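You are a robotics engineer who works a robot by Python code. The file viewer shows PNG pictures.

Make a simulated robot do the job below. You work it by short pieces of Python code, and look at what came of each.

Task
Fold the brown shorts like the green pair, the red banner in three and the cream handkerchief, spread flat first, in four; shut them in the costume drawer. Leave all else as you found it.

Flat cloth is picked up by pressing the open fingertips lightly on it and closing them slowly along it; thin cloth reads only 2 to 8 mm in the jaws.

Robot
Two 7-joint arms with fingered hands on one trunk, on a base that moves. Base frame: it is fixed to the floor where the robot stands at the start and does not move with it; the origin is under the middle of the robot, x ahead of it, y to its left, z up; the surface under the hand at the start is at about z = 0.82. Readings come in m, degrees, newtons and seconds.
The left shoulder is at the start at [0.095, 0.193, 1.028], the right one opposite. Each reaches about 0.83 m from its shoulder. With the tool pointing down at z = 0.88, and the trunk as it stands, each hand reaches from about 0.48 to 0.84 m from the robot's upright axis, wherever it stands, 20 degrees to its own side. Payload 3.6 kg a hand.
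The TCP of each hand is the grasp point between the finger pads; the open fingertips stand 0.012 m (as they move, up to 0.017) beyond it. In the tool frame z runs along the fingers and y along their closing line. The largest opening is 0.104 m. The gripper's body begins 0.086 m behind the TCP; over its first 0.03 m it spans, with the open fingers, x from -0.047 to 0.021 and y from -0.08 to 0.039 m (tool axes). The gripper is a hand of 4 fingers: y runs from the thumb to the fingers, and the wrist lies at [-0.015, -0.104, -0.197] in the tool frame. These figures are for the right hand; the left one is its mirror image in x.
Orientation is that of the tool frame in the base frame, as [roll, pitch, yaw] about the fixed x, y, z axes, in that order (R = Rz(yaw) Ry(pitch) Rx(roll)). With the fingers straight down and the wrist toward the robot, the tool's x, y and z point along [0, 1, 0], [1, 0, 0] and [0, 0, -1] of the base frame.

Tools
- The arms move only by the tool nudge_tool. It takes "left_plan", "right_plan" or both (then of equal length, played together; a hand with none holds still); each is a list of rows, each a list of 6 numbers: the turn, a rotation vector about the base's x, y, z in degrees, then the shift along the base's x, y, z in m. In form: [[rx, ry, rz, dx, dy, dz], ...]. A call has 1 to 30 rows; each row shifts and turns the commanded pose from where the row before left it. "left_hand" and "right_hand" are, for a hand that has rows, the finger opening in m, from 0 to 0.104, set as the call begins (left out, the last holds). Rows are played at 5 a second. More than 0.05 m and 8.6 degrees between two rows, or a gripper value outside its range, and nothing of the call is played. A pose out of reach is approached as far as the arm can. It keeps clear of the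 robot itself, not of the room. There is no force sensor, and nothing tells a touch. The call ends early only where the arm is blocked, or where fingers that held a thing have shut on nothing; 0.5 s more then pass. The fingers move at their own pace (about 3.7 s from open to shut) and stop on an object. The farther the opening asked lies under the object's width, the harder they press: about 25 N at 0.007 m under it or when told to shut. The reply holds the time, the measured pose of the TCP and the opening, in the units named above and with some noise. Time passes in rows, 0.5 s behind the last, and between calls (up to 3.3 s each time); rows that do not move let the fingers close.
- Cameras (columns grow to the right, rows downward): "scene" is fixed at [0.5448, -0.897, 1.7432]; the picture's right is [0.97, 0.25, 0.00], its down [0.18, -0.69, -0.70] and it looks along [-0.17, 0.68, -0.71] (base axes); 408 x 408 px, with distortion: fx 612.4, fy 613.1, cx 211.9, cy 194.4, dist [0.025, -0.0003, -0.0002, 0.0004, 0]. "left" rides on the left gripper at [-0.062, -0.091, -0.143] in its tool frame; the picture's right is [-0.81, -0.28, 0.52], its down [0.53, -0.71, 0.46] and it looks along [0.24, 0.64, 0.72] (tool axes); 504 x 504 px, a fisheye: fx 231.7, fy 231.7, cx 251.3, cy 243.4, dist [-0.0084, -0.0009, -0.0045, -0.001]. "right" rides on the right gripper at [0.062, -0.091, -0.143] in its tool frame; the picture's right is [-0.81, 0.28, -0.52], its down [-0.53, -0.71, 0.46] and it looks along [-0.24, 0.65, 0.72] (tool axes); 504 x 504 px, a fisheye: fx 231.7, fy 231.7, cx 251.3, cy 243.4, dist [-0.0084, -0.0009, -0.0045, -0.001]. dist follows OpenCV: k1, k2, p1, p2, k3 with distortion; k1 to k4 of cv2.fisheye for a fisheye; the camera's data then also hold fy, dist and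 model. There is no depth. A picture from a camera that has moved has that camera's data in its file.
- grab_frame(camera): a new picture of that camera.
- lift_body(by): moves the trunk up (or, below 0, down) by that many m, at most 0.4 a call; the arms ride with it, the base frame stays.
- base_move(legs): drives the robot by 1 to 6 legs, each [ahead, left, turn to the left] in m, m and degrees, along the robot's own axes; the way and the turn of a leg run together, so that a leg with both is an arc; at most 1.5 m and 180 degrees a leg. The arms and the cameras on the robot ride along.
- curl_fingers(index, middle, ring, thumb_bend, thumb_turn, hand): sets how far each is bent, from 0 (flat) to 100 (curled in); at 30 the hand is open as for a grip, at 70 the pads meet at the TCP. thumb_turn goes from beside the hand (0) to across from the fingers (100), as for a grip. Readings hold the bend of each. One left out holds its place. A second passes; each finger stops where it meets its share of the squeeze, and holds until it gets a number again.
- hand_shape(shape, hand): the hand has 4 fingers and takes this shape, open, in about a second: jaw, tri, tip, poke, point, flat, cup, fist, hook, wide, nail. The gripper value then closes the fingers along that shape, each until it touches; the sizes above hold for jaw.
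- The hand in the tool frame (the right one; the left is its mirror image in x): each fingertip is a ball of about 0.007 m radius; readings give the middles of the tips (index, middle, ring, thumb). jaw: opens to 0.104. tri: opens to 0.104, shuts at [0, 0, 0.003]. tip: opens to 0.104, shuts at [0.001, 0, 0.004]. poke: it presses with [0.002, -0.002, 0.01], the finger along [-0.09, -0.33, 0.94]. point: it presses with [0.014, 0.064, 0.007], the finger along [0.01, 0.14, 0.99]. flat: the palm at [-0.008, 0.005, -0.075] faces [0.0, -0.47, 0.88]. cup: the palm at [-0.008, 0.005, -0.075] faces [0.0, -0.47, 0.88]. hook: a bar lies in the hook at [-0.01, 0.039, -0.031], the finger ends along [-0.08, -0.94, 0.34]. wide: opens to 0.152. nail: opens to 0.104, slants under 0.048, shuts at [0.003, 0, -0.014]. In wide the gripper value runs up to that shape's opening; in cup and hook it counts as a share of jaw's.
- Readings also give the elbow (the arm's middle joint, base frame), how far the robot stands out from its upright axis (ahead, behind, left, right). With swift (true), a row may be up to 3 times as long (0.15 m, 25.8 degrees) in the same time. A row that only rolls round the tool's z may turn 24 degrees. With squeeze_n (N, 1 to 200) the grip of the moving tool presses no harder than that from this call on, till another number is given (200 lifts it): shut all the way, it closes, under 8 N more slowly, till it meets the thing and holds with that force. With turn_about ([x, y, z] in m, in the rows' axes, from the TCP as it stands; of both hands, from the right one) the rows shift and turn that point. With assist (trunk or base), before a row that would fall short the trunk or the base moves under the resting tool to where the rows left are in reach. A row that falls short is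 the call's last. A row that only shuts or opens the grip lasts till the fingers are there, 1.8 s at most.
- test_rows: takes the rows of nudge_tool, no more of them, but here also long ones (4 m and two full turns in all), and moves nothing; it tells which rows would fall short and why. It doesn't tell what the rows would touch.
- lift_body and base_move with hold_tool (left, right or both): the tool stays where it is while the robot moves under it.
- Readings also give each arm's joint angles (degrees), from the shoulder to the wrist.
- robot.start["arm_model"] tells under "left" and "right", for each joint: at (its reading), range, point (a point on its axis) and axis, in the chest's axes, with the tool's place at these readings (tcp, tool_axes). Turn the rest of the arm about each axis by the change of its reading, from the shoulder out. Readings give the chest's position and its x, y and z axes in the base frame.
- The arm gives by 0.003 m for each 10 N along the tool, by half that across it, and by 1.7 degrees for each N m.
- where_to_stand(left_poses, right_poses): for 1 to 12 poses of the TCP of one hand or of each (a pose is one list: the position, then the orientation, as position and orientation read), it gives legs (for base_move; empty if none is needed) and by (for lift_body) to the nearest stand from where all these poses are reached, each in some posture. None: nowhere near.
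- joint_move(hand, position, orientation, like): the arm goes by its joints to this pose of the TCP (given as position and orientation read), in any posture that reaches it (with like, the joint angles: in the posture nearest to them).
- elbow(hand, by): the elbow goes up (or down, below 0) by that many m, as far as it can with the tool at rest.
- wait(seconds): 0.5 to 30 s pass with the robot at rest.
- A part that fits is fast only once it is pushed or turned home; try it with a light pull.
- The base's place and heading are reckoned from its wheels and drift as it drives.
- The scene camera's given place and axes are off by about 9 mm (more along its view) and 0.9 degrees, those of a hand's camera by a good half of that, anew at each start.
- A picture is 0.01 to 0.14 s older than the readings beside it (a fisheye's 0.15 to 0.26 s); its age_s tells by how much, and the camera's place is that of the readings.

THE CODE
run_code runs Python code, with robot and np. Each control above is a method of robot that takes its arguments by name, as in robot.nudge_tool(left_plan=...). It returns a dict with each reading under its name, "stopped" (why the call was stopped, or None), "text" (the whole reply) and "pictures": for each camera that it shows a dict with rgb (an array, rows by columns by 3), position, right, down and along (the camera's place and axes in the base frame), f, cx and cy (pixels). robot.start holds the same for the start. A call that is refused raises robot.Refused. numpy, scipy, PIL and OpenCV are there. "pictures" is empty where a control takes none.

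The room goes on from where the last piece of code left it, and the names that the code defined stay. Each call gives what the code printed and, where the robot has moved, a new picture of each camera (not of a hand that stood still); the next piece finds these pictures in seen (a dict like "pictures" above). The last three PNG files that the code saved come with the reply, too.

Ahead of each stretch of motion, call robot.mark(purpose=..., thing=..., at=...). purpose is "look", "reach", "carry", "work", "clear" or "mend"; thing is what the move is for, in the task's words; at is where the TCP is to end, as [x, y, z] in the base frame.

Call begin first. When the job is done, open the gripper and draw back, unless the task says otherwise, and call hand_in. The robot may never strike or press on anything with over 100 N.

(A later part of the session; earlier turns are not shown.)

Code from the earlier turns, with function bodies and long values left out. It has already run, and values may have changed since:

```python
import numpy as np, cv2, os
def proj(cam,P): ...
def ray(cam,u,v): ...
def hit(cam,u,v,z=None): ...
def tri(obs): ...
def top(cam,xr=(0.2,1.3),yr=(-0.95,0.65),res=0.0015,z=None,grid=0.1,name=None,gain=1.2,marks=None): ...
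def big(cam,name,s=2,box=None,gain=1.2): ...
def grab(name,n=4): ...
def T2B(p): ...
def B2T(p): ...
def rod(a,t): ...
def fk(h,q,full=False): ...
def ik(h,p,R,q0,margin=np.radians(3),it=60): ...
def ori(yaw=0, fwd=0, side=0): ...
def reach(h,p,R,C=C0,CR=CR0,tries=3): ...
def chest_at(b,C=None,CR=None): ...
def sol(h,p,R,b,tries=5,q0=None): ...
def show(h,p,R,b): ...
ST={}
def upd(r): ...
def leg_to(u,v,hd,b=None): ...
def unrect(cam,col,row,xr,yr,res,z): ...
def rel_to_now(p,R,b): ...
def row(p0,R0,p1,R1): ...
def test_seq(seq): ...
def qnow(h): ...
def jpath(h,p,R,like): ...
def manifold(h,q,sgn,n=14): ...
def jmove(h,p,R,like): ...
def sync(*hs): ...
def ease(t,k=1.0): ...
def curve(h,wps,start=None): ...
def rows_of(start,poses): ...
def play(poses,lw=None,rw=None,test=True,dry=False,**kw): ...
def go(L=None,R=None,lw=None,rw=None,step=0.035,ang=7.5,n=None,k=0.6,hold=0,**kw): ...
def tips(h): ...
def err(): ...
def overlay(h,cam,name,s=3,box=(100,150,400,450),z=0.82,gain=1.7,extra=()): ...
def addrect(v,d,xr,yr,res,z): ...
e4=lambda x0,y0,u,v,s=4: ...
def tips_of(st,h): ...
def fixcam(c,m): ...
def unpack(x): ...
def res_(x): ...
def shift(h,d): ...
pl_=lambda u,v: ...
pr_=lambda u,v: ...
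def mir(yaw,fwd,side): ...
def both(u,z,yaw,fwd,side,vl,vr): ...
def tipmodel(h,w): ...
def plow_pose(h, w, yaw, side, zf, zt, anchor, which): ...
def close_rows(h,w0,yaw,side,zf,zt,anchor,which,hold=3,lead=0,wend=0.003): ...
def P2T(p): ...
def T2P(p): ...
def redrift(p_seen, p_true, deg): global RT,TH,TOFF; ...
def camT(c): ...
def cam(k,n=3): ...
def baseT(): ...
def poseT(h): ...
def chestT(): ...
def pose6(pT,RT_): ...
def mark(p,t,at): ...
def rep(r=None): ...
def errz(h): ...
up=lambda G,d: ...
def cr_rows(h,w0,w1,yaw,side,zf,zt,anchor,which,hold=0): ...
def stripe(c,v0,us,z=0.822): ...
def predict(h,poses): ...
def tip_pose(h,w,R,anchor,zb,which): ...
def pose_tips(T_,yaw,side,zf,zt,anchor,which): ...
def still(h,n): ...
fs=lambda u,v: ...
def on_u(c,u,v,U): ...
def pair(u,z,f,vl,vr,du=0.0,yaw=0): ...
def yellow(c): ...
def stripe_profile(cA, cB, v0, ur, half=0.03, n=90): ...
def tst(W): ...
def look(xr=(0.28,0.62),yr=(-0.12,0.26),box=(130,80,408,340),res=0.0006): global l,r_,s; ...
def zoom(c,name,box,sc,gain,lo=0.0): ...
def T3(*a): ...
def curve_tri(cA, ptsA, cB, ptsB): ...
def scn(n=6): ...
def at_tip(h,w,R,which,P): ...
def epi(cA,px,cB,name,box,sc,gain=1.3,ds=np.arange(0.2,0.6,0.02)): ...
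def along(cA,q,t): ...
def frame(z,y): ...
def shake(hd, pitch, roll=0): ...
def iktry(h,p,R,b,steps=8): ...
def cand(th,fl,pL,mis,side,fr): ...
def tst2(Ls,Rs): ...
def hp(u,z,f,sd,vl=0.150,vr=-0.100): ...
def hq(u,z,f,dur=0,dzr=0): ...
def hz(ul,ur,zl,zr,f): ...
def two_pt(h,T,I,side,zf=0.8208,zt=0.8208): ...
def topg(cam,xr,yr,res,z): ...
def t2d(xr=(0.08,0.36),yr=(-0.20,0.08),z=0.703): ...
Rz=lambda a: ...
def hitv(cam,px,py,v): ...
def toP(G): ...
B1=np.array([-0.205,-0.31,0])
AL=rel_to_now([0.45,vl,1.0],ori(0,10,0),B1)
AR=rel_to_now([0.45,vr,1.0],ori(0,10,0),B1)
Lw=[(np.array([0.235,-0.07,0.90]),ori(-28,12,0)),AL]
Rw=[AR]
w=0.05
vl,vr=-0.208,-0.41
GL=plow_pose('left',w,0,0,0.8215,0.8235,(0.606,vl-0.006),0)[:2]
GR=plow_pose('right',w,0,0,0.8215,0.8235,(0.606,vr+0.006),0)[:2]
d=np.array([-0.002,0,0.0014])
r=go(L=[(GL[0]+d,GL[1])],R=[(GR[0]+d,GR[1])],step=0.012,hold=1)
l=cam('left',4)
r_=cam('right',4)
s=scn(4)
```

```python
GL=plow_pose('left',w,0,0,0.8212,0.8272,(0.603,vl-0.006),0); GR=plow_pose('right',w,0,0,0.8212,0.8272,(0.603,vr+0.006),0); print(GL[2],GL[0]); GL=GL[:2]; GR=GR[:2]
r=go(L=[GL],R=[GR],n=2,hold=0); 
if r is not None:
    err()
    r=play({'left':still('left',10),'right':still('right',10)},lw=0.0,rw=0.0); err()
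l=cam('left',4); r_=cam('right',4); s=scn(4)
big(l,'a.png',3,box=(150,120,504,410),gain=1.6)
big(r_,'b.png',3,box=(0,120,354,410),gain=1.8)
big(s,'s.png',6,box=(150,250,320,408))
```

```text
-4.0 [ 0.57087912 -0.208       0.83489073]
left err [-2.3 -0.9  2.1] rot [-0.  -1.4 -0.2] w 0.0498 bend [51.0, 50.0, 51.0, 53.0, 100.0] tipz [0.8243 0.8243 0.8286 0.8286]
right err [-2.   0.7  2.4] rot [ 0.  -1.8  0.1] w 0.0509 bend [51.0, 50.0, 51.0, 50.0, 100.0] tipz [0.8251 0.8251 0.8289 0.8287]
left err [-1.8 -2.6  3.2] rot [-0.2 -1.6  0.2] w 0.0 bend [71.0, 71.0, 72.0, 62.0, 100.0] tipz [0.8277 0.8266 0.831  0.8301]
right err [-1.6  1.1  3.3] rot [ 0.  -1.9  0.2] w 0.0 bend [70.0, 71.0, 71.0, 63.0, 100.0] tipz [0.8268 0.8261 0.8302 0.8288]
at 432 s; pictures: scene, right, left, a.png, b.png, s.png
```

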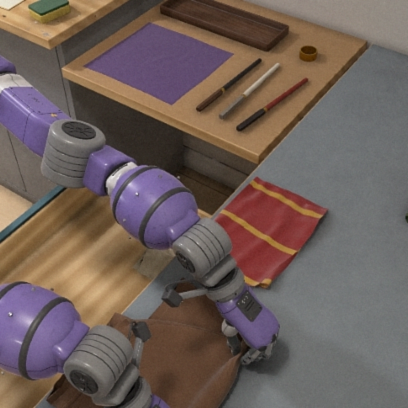

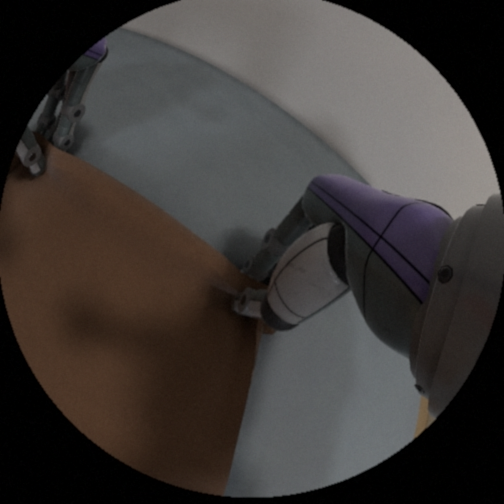

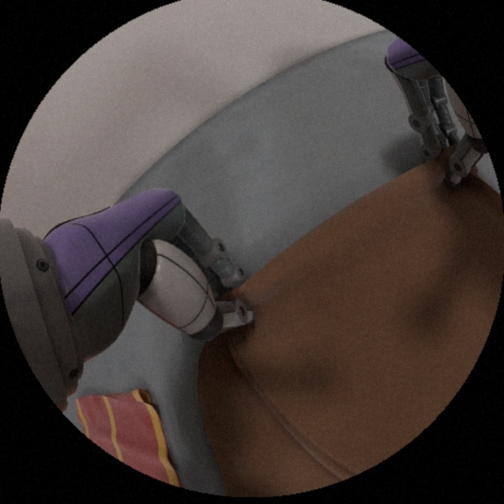

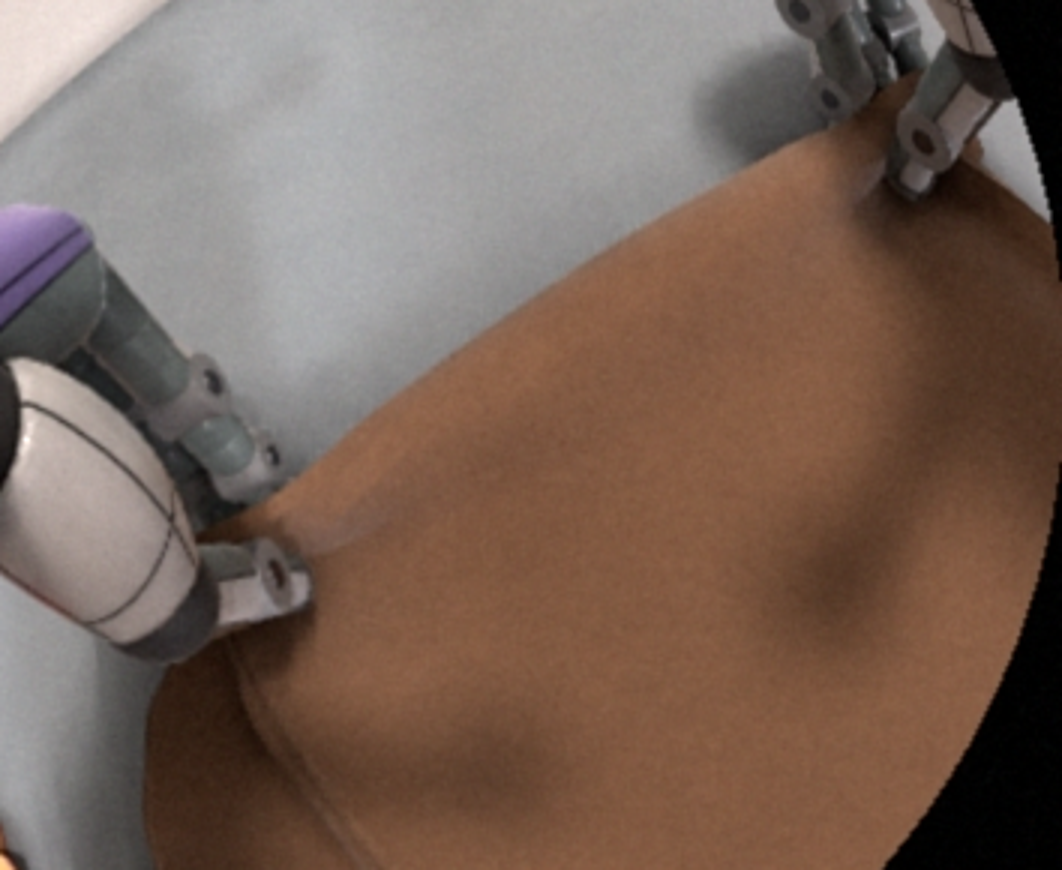

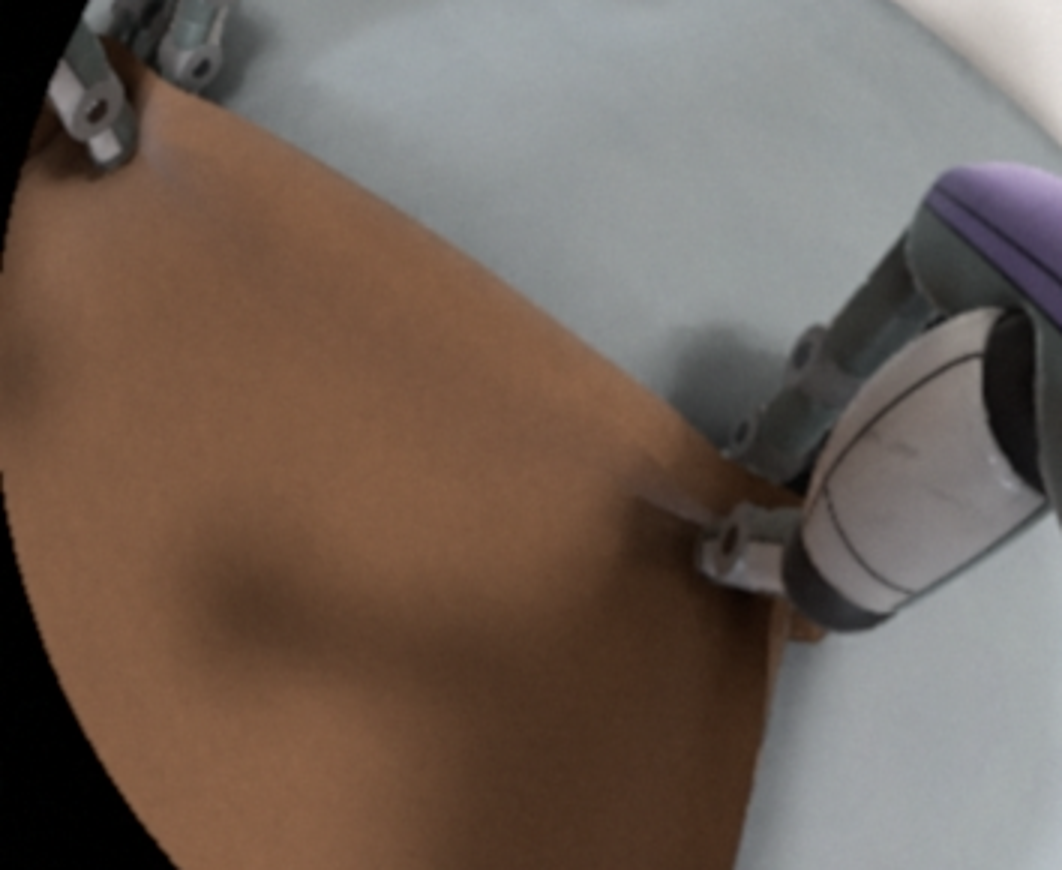

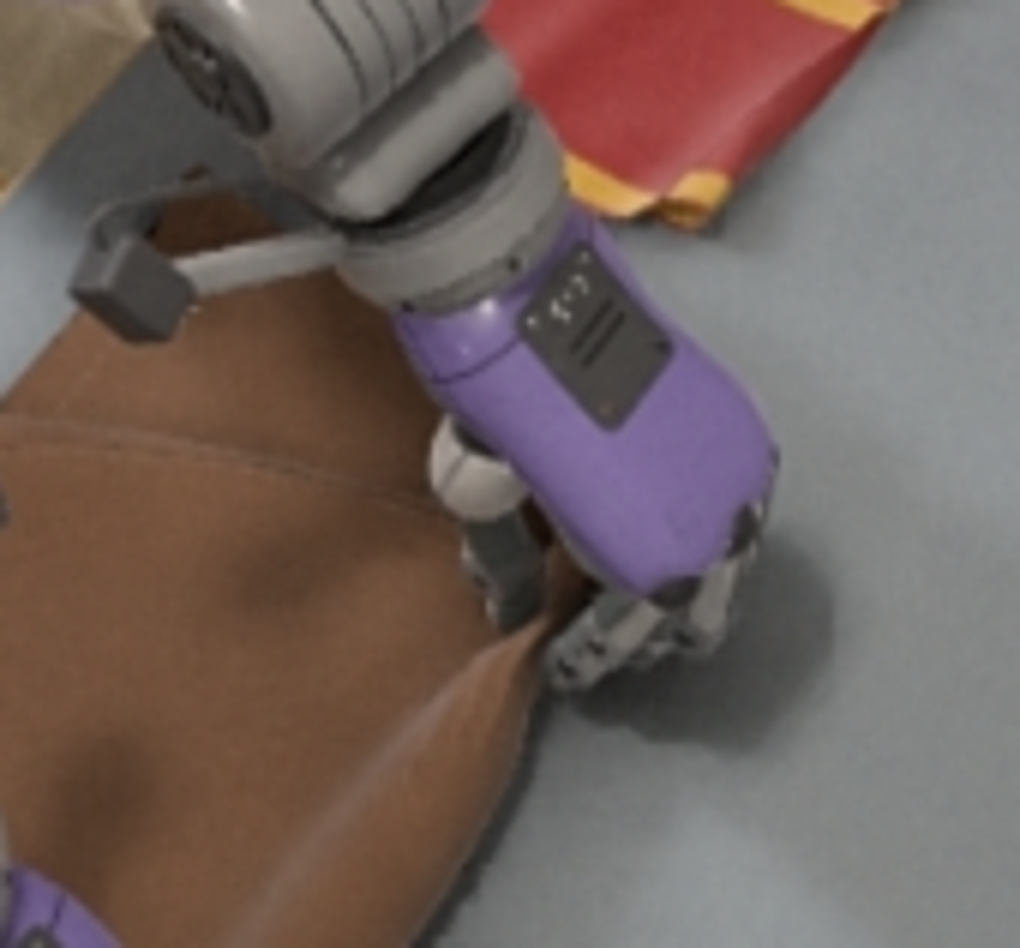

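```python
W=[pair(0.568,0.855,0,vl,vr),pair(0.545,0.93,10,vl,vr)]
mark('carry','brown shorts',[0.545,-0.31,0.93])
r=go(L=[a for a,b in W],R=[b for a,b in W],step=0.016,hold=1); err()
l=cam('left',4); r_=cam('right',4); s=scn(4)
big(l,'a.png',2,box=(0,0,504,504),gain=1.6)
big(r_,'b.png',2,box=(0,0,504,504),gain=1.8)
big(s,'s.png',4,box=(30,200,320,408),gain=1.3)
```

```text
left err [-1.6 -0.2 -2.7] rot [ 0.1 -1.   0.3] w 0.0 bend [71.0, 71.0, 72.0, 62.0, 100.0] tipz [0.9175 0.9167 0.9204 0.9147]
right err [-1.6  0.2 -1.2] rot [ 0.3 -1.6 -0.3] w 0.0 bend [70.0, 71.0, 71.0, 63.0, 100.0] tipz [0.9177 0.9172 0.9208 0.9156]
at 434 s; pictures: scene, right, left, a.png, b.png, s.png
```

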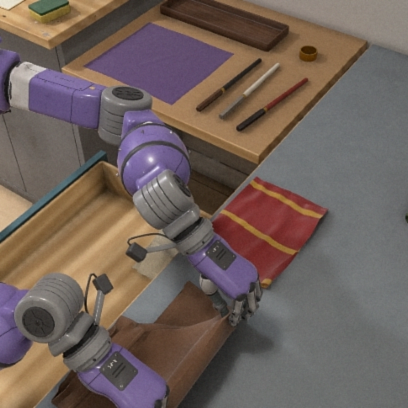

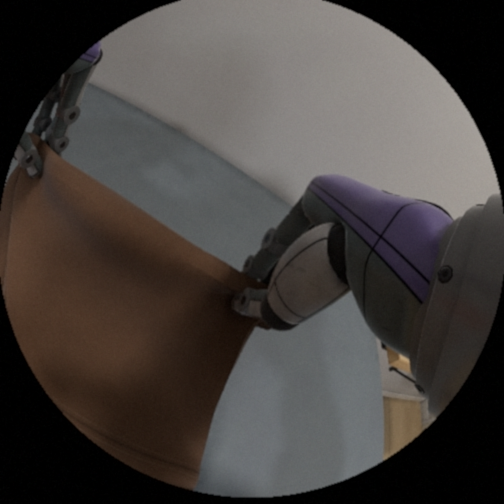

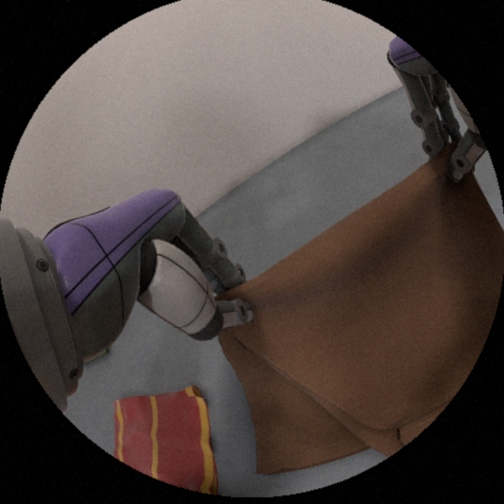

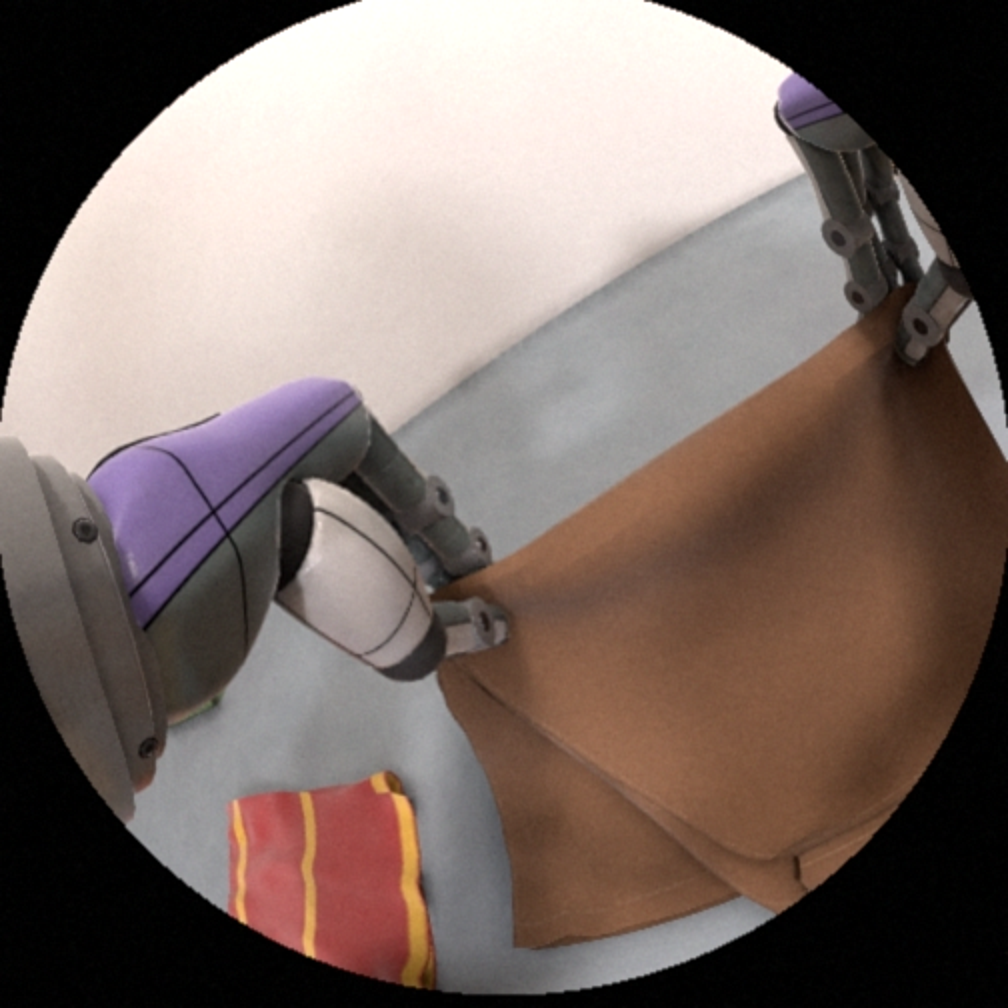

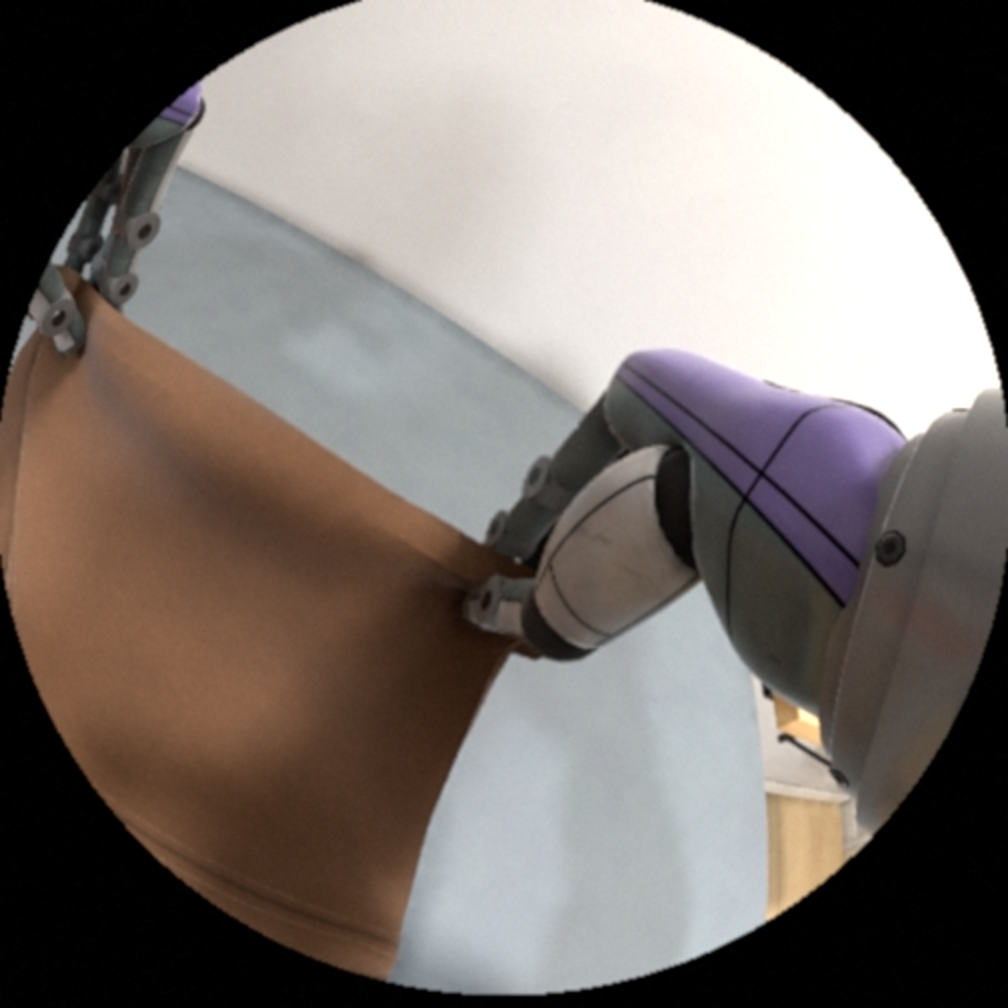

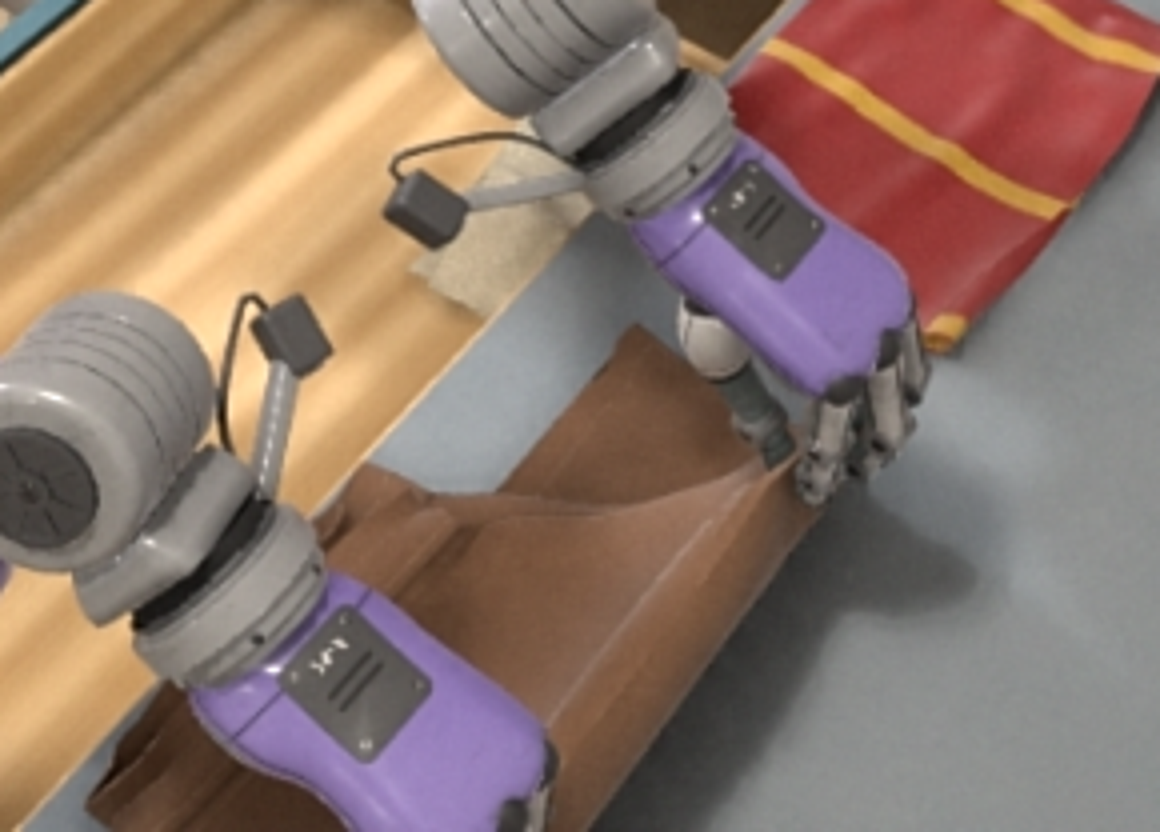

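```python
dv=-0.16
PW=[pair(0.045,0.96,5,vl+dv,vr+dv),pair(0.11,0.875,8,vl+dv,vr+dv),pair(0.2,0.79,14,vl+dv,vr+dv),pair(0.298,0.716,24,vl+dv,vr+dv)]
x=robot.where_to_stand(left_poses=[toP(a) for a,b in PW],right_poses=[toP(b) for a,b in PW]); print(x['text'][:600])
print(baseT(),chestT()[0],ST['trunk travel left (down, up)'])
for bu in (-0.36,-0.40):
    b=np.array([bu,-0.47,0]); print(bu,test_seq([(b,a,c) for a,c in PW])[:650]); print()
W=[pair(0.505,0.99,17,vl,vr),pair(0.44,1.03,22,vl,vr)]
go(L=[a for a,b in W],R=[b for a,b in W],dry=True)
```

```text
legs: [[-0.15, 0.0, 0.0], [0.0, 0.0, -15.0]]
by: -0.1
[-0.20927748 -0.30784996 -0.1       ] [-0.13897604 -0.30687656  1.0863    ] [-0.305, 0.231]
-0.36 left hand would fall short: row 1, 2 (row 1: joint 4 at its end (1 is at the shoulder); short by 0.026 m and 0.0 degrees; another posture of the arm reaches the last pose; with assist the robot looks for a place from which the rows are in reach)
right hand would fall short: row 1, 2 (row 1: joint 4, 6 at its end (1 is at the shoulder); short by 0.023 m and 0.0 degrees; another posture of the arm reaches the last pose; with assist the robot looks for a place from which the rows are in reach)
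left fingertips at the last pose, as now bent (base frame): [[0.347, -0.368, 0.714], [0.354, -0.354, 0.713], [0.359, -0.336, 0.717], [0.334, -0.357, 0.708

-0.4 every row is in reach
left fingertips at the last pose, as now bent (base frame): [[0.384, -0.384, 0.714], [0.391, -0.37, 0.713], [0.396, -0.352, 0.717], [0.371, -0.373, 0.708]]
right fingertips at the last pose, as now bent (base frame): [[0.309, -0.558, 0.713], [0.302, -0.574, 0.712], [0.295, -0.588, 0.716], [0.293, -0.556, 0.707]]

N 6
TEST: every row is in reach
left fingertips at the last pose, as now bent (base frame): [[0.337, -0.365, 1.026], [0.344, -0.351, 1.025], [0.349, -0.333, 1.028], [0.323, -0.354, 1.019]]
right fingertips at the last pose, as now bent (base frame): [[0.263, -0.538, 1.026], [0.256, -0.555, 1.025], [0.248, -0.569, 1.028], [0.246, -0.537, 1.02]]
at 434 s; pictures: scene
```

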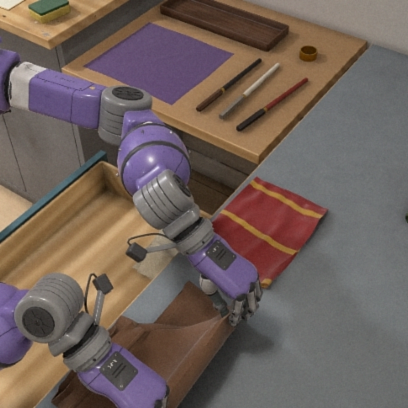

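```python
mark('carry','brown shorts',[0.26,-0.47,1.10])
r=go(L=[a for a,b in W],R=[b for a,b in W],step=0.022); err()
r=upd(robot.lift_body(by=0.07)); sync(); print(r['stopped'],chestT()[0],poseT('left')[0],poseT('right')[0])
s=scn(3); big(s,'s.png',4,box=(0,150,320,408),gain=1.3)
if not r['stopped'] and ST['left_bend'][3]<66 and ST['right_bend'][3]<66:
    B2=np.array([-0.39,-0.465,0])
    r=upd(robot.base_move(legs=[leg_to(*B2)])); sync(); print(r['stopped'],baseT(),poseT('left')[0],poseT('right')[0])
l=cam('left',4); r_=cam('right',4)
big(l,'a.png',2,box=(0,0,504,504),gain=1.6)
big(r_,'b.png',2,box=(0,0,504,504),gain=1.8)
```

```text
left err [-1.5  0.1 -2.5] rot [ 0.  -1.5  0.2] w 0.0 bend [71.0, 71.0, 72.0, 62.0, 100.0] tipz [1.0177 1.016  1.0206 1.0115]
right err [-1.9  0.3 -1.3] rot [ 0.1 -1.8 -0.1] w 0.0 bend [70.0, 71.0, 71.0, 63.0, 100.0] tipz [1.019  1.0178 1.0211 1.0124]
None [-0.15008456 -0.30685057  1.1514    ] [ 0.43846783 -0.20800174  1.0965    ] [ 0.43951011 -0.40970153  1.0975    ]
None [-0.39540057 -0.46149619 -0.4       ] [ 0.25350024 -0.36180552  1.0978    ] [ 0.25383347 -0.56337401  1.0986    ]
at 443 s; pictures: scene, right, left, s.png, a.png, b.png
```

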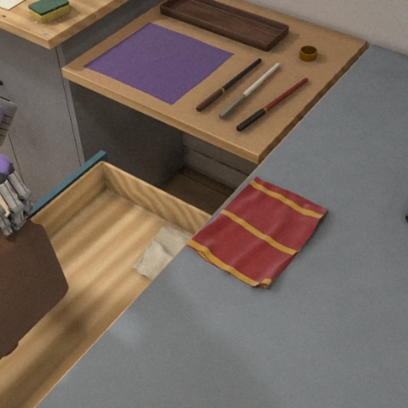

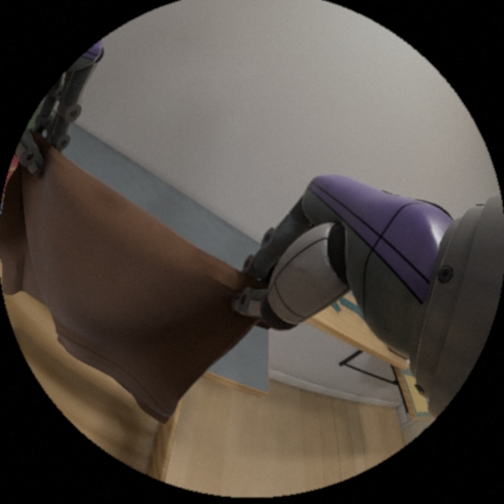

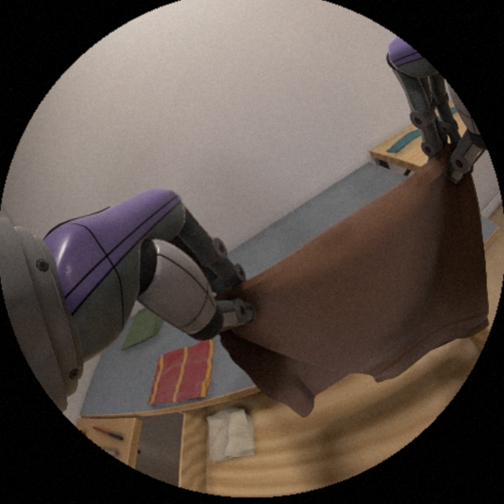

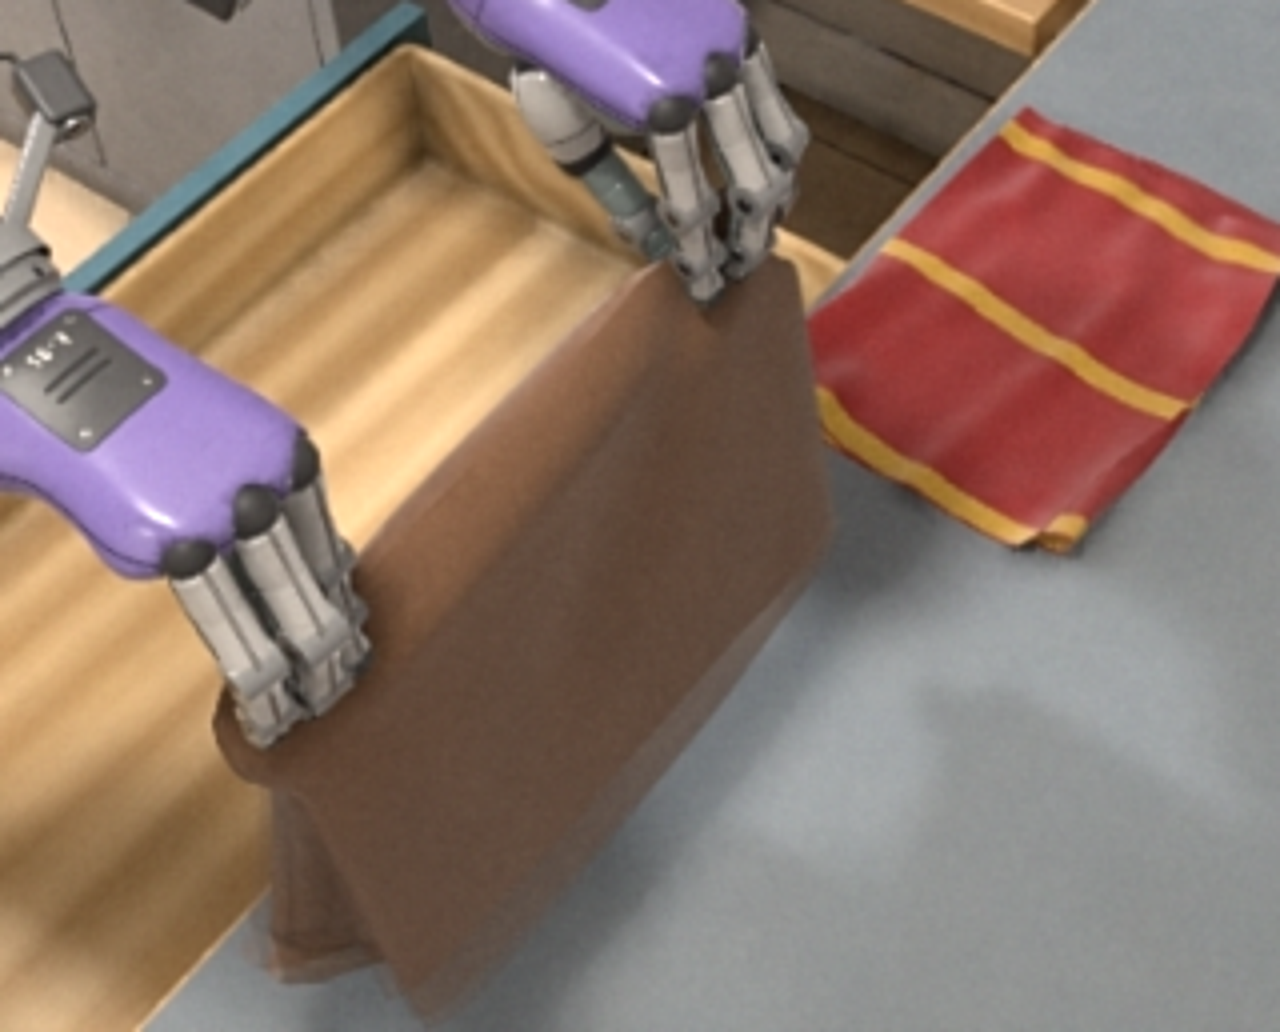

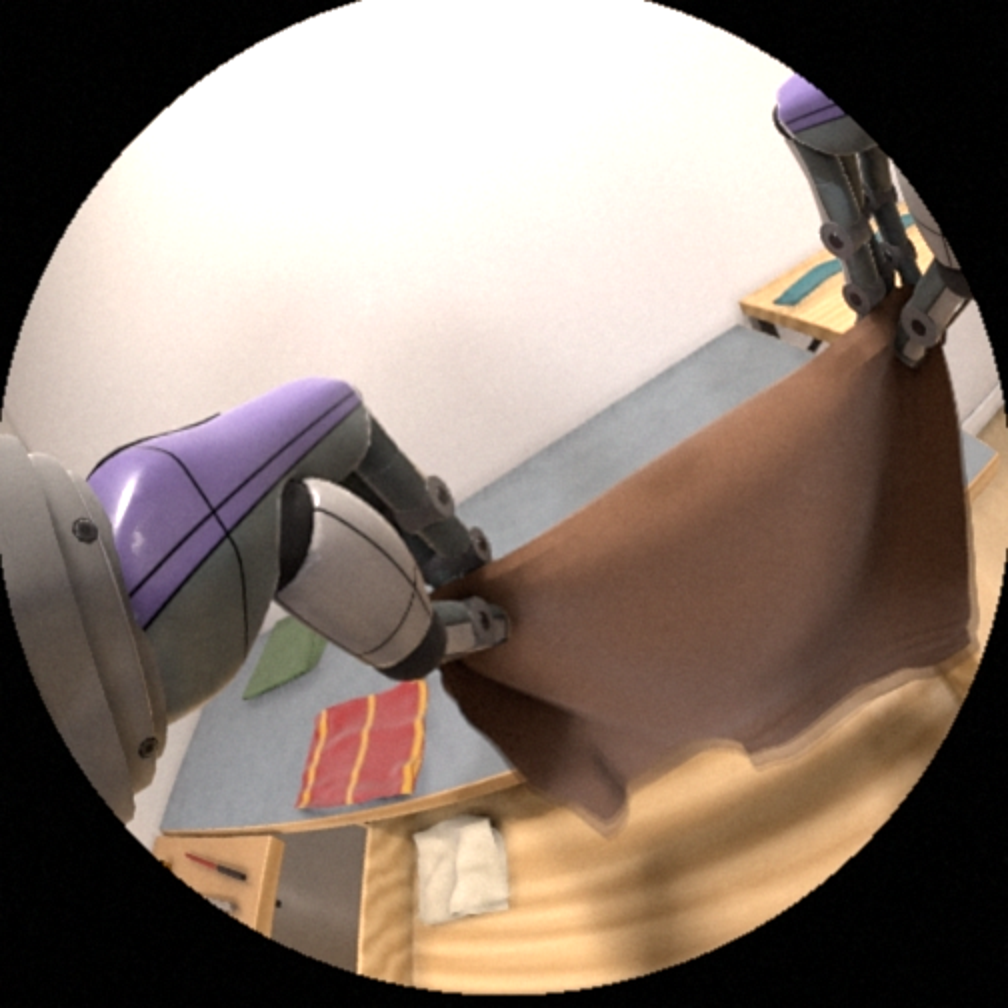

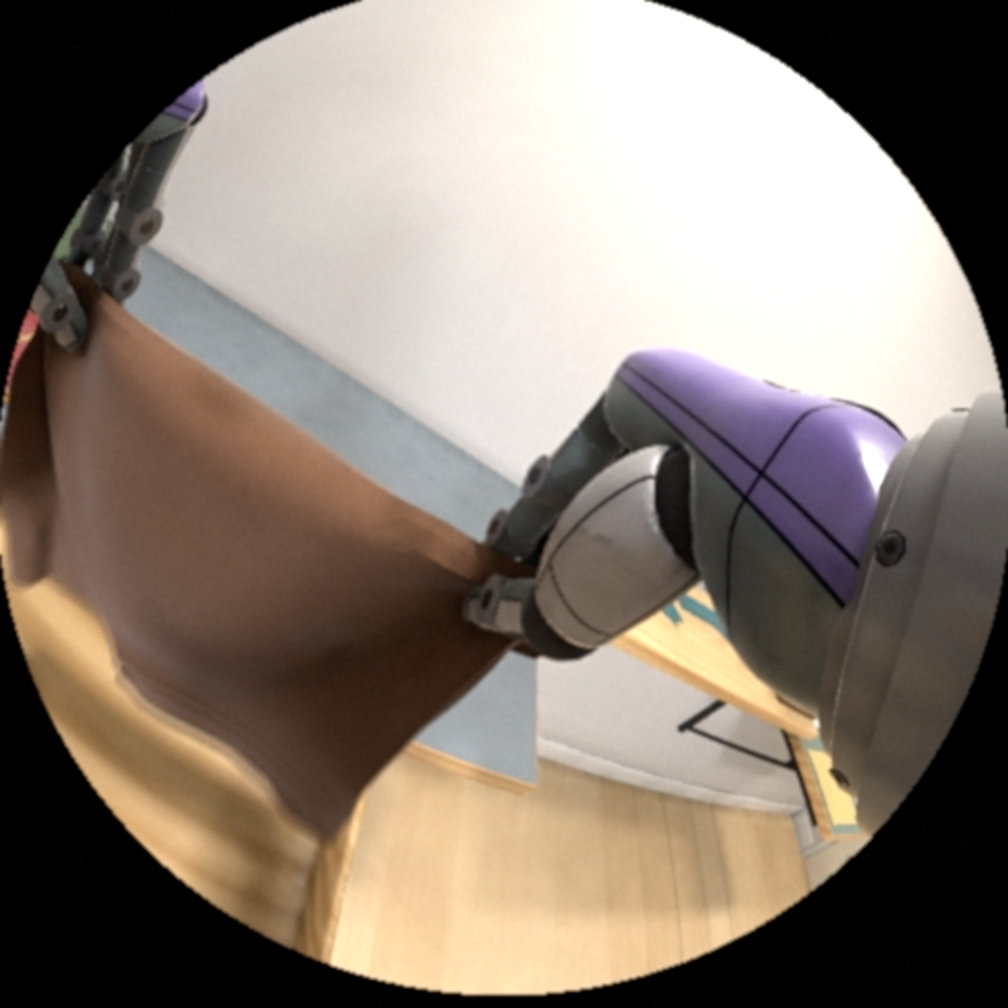

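```python
for nm,p,v in [('hem R',(107.5,405),-0.45),('waist R',(68,392),-0.455),('hem L',(208,283),-0.14),('hem mid',(160,342),-0.3),('fold R',(54,330),-0.45),('fold R low',(76,348),-0.45)]:
    print(nm,np.round(hitv(s,*p,v),3))
l=cam('left',2); r_=cam('right',2); s=scn(2)
for p in [(164,474),(175,425),(181,400)]: print('right wall top',np.round(hit(r_,*p,0.77),3))
for p in [(148,470),(155,430)]: print('right wall floor',np.round(hit(r_,*p,0.695),3))
for p in [(207,372),(267,392)]: print('table edge',np.round(hit(r_,*p,0.8212),3))
for p in [(82,416),(150,412),(250,386)]: print('table edge',np.round(hit(l,*p,0.8212),3))
for p in [(212,461),(254,454),(207,418)]: print('hk',np.round(hit(l,*p,0.70),3))
print(T3((r_,165,419),(l,485,322)), T3((r_,58,338),(l,379,380)), T3((r_,12,292),(l,305,416)))
zoom(r_,'b.png',(100,340,280,500),5,1.6,10); big(s,'s.png',5,box=(0,150,160,408),gain=1.5)
```

```text
hem R [ 0.518 -0.45   1.03 ]
waist R [ 0.448 -0.455  0.994]
hem L [ 0.453 -0.14   0.883]
hem mid [ 0.476 -0.3    0.93 ]
fold R [ 0.456 -0.45   1.143]
fold R low [ 0.488 -0.45   1.135]
right wall top [ 0.115 -0.636  0.77 ]
right wall top [ 0.218 -0.636  0.77 ]
right wall top [ 0.272 -0.636  0.77 ]
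right wall floor [ 0.113 -0.627  0.695]
right wall floor [ 0.208 -0.621  0.695]
table edge [ 0.327 -0.655  0.821]
table edge [ 0.331 -0.795  0.821]
table edge [0.33  0.775 0.821]
table edge [0.329 0.164 0.821]
table edge [ 0.335 -0.183  0.821]
hk [0.2   0.031 0.7  ]
hk [ 0.209 -0.099  0.7  ]
hk [0.34  0.053 0.7  ]
(array([ 0.1996, -0.5915,  0.8627]), array([0.0005, 0.0005])) (array([ 0.2187, -0.42  ,  0.8886]), array([0.0002, 0.0002])) (array([ 0.2371, -0.2904,  0.8323]), array([0.005, 0.005]))
at 445 s; pictures: b.png, s.png
```

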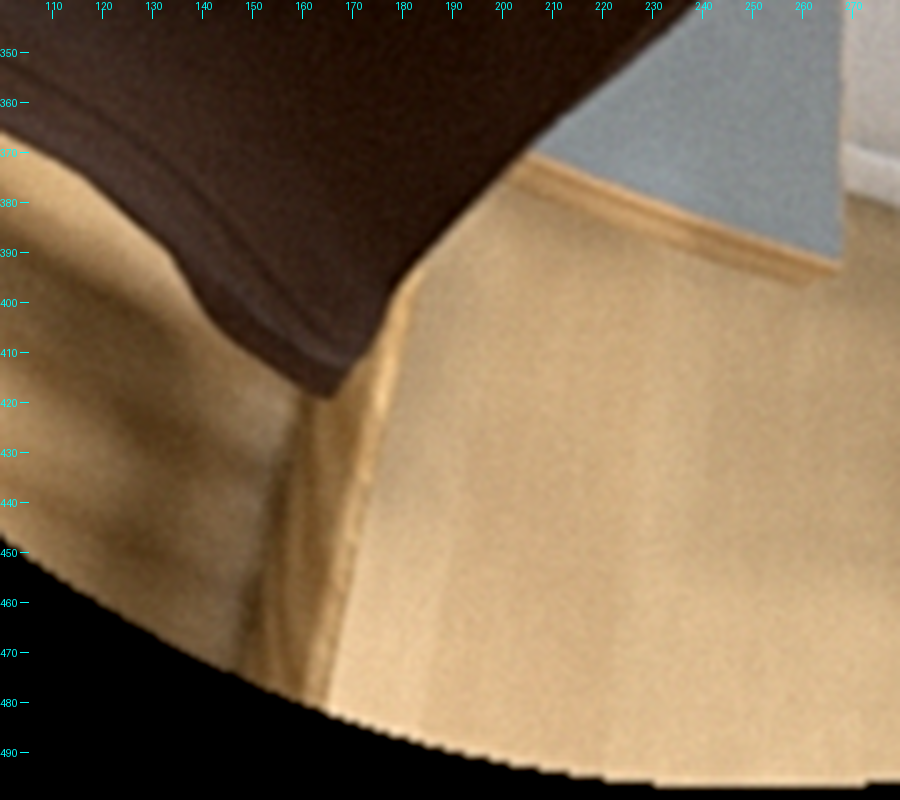

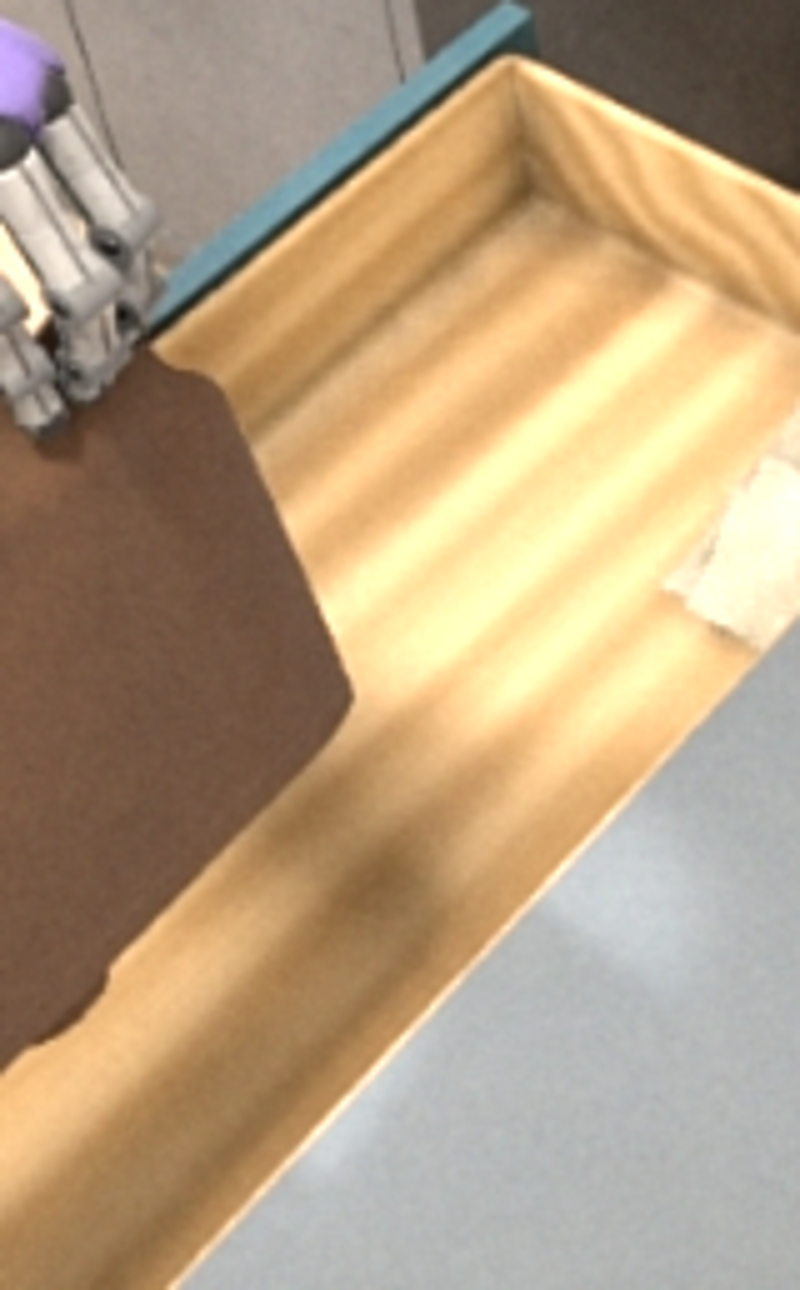

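```python
def onray(cam,p,c,L):
    zs=np.arange(0.85,1.08,0.002); P=np.array([hit(cam,*p,z) for z in zs]); d=np.hypot(P[:,0]-c[0],P[:,2]-c[1]); return P[np.argmin(abs(d-L))]
print('tips in scene',[np.round(proj(s,t)) for t in tips('left')])
for p in [(70.5,289),(66,298),(45,320),(22,343),(20,350),(5,359),(0,364)]:
    print(p,np.round(onray(s,p,(0.254,1.098),0.18),3),np.round(onray(s,p,(0.254,1.098),0.2),3))
zoom(l,'a.png',(200,300,400,450),5,1.9,0)
zoom(r_,'b.png',(0,120,130,380),4,2.2,0)
vl2,vr2=-0.368,-0.570
for u,z,f in [(0.05,0.88,-10),(0.05,0.88,-20),(0.04,1.0,-10),(0.04,1.0,-20),(0.0,1.04,-10),(0.0,1.04,-20),(0.0,0.95,-20),(0.0,0.95,0),(0.298,0.716,24)]:
    t=tst([pair(0.15,1.05,5,vl2,vr2),pair(u,z,f,vl2,vr2)]); print(u,z,f,t[:170].replace('\n',' '))
```

```text
tips in scene [array([ -1., 237.]), array([  9., 231.]), array([ 16., 221.]), array([ -5., 233.])]
(70.5, 289) [ 0.289 -0.301  0.922] [ 0.275 -0.291  0.9  ]
(66, 298) [ 0.297 -0.319  0.924] [ 0.282 -0.309  0.9  ]
(45, 320) [ 0.299 -0.368  0.924] [ 0.284 -0.359  0.9  ]
(22, 343) [ 0.299 -0.417  0.924] [ 0.284 -0.41   0.9  ]
(20, 350) [ 0.307 -0.427  0.926] [ 0.292 -0.421  0.902]
(5, 359) [ 0.298 -0.45   0.924] [ 0.283 -0.444  0.9  ]
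(0, 364) [ 0.299 -0.46   0.924] [ 0.283 -0.454  0.9  ]
0.05 0.88 -10 every row is in reach
0.05 0.88 -20 every row is in reach
0.04 1.0 -10 every row is in reach
0.04 1.0 -20 every row is in reach
0.0 1.04 -10 every row is in reach
0.0 1.04 -20 every row is in reach
0.0 0.95 -20 every row is in reach
0.0 0.95 0 left hand would fall short: row 2 (row 2: joint 4 at its end (1 is at the shoulder); short by 0.018 m and 0.0 degrees; the last pose is in reach with the trunk moved by 0
0.298 0.716 24 every row is in reach
at 445 s; pictures: scene, a.png, b.png
```

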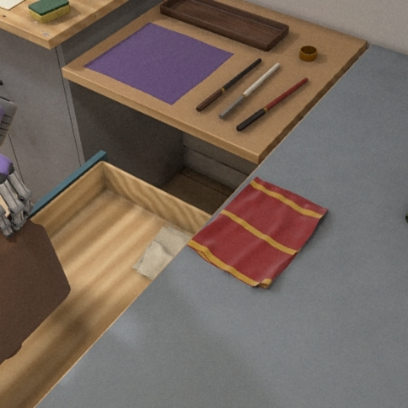

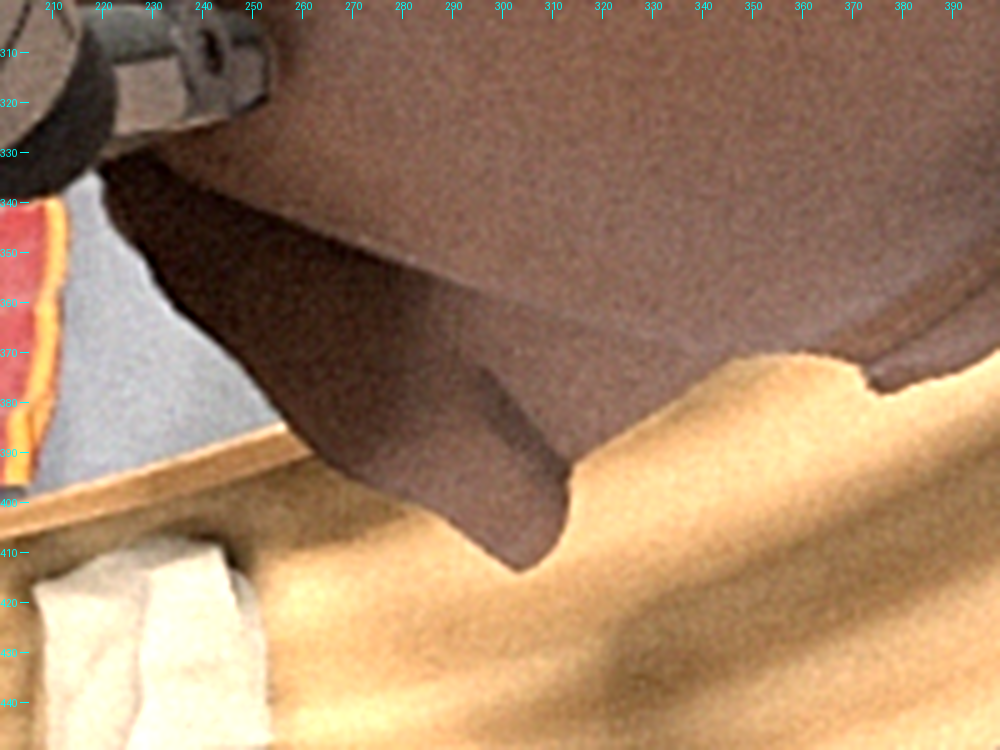

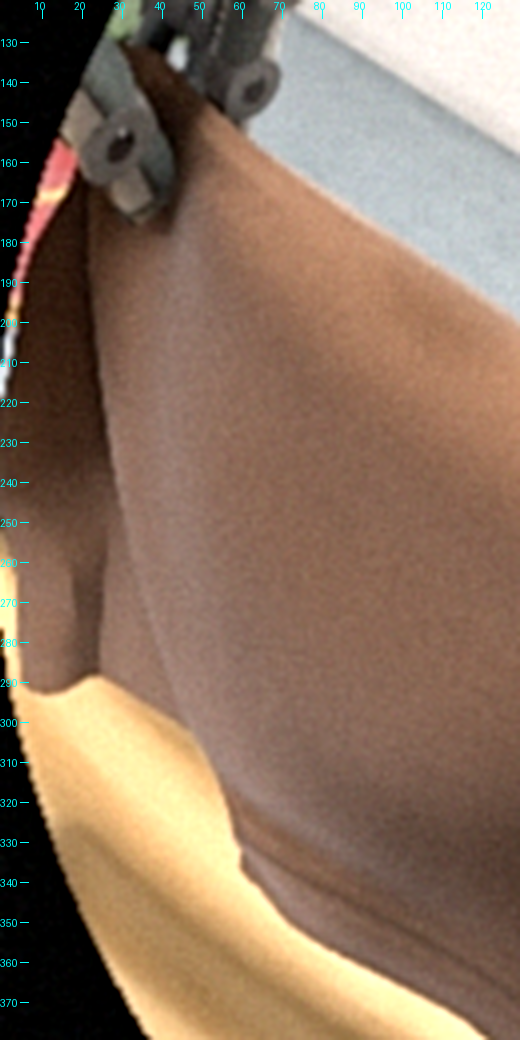

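```python
vl2,vr2=-0.364,-0.566
W=[pair(0.17,1.04,3,vl2,vr2),pair(0.115,0.975,-12,vl2,vr2)]
mark('carry','brown shorts',[0.115,-0.465,0.975])
r=go(L=[a for a,b in W],R=[b for a,b in W],step=0.018,hold=2); err()
l=cam('left',2); r_=cam('right',2); s=scn(2)
big(l,'a.png',2,box=(0,0,504,504),gain=1.7)
big(r_,'b.png',2,box=(0,0,504,504),gain=2.0)
big(s,'s.png',5,box=(0,150,160,408),gain=1.3)
```

```text
left err [-0.2 -0.2 -0.4] rot [ 0.1 -0.2 -0. ] w 0.0 bend [71.0, 71.0, 72.0, 62.0, 100.0] tipz [0.9647 0.9634 0.9676 0.9689]
right err [-0.4  0.2 -0.1] rot [-0.3 -0.2  0. ] w 0.0 bend [71.0, 71.0, 71.0, 63.0, 100.0] tipz [0.9638 0.9627 0.967  0.9683]
at 450 s; pictures: scene, right, left, a.png, b.png, s.png
```

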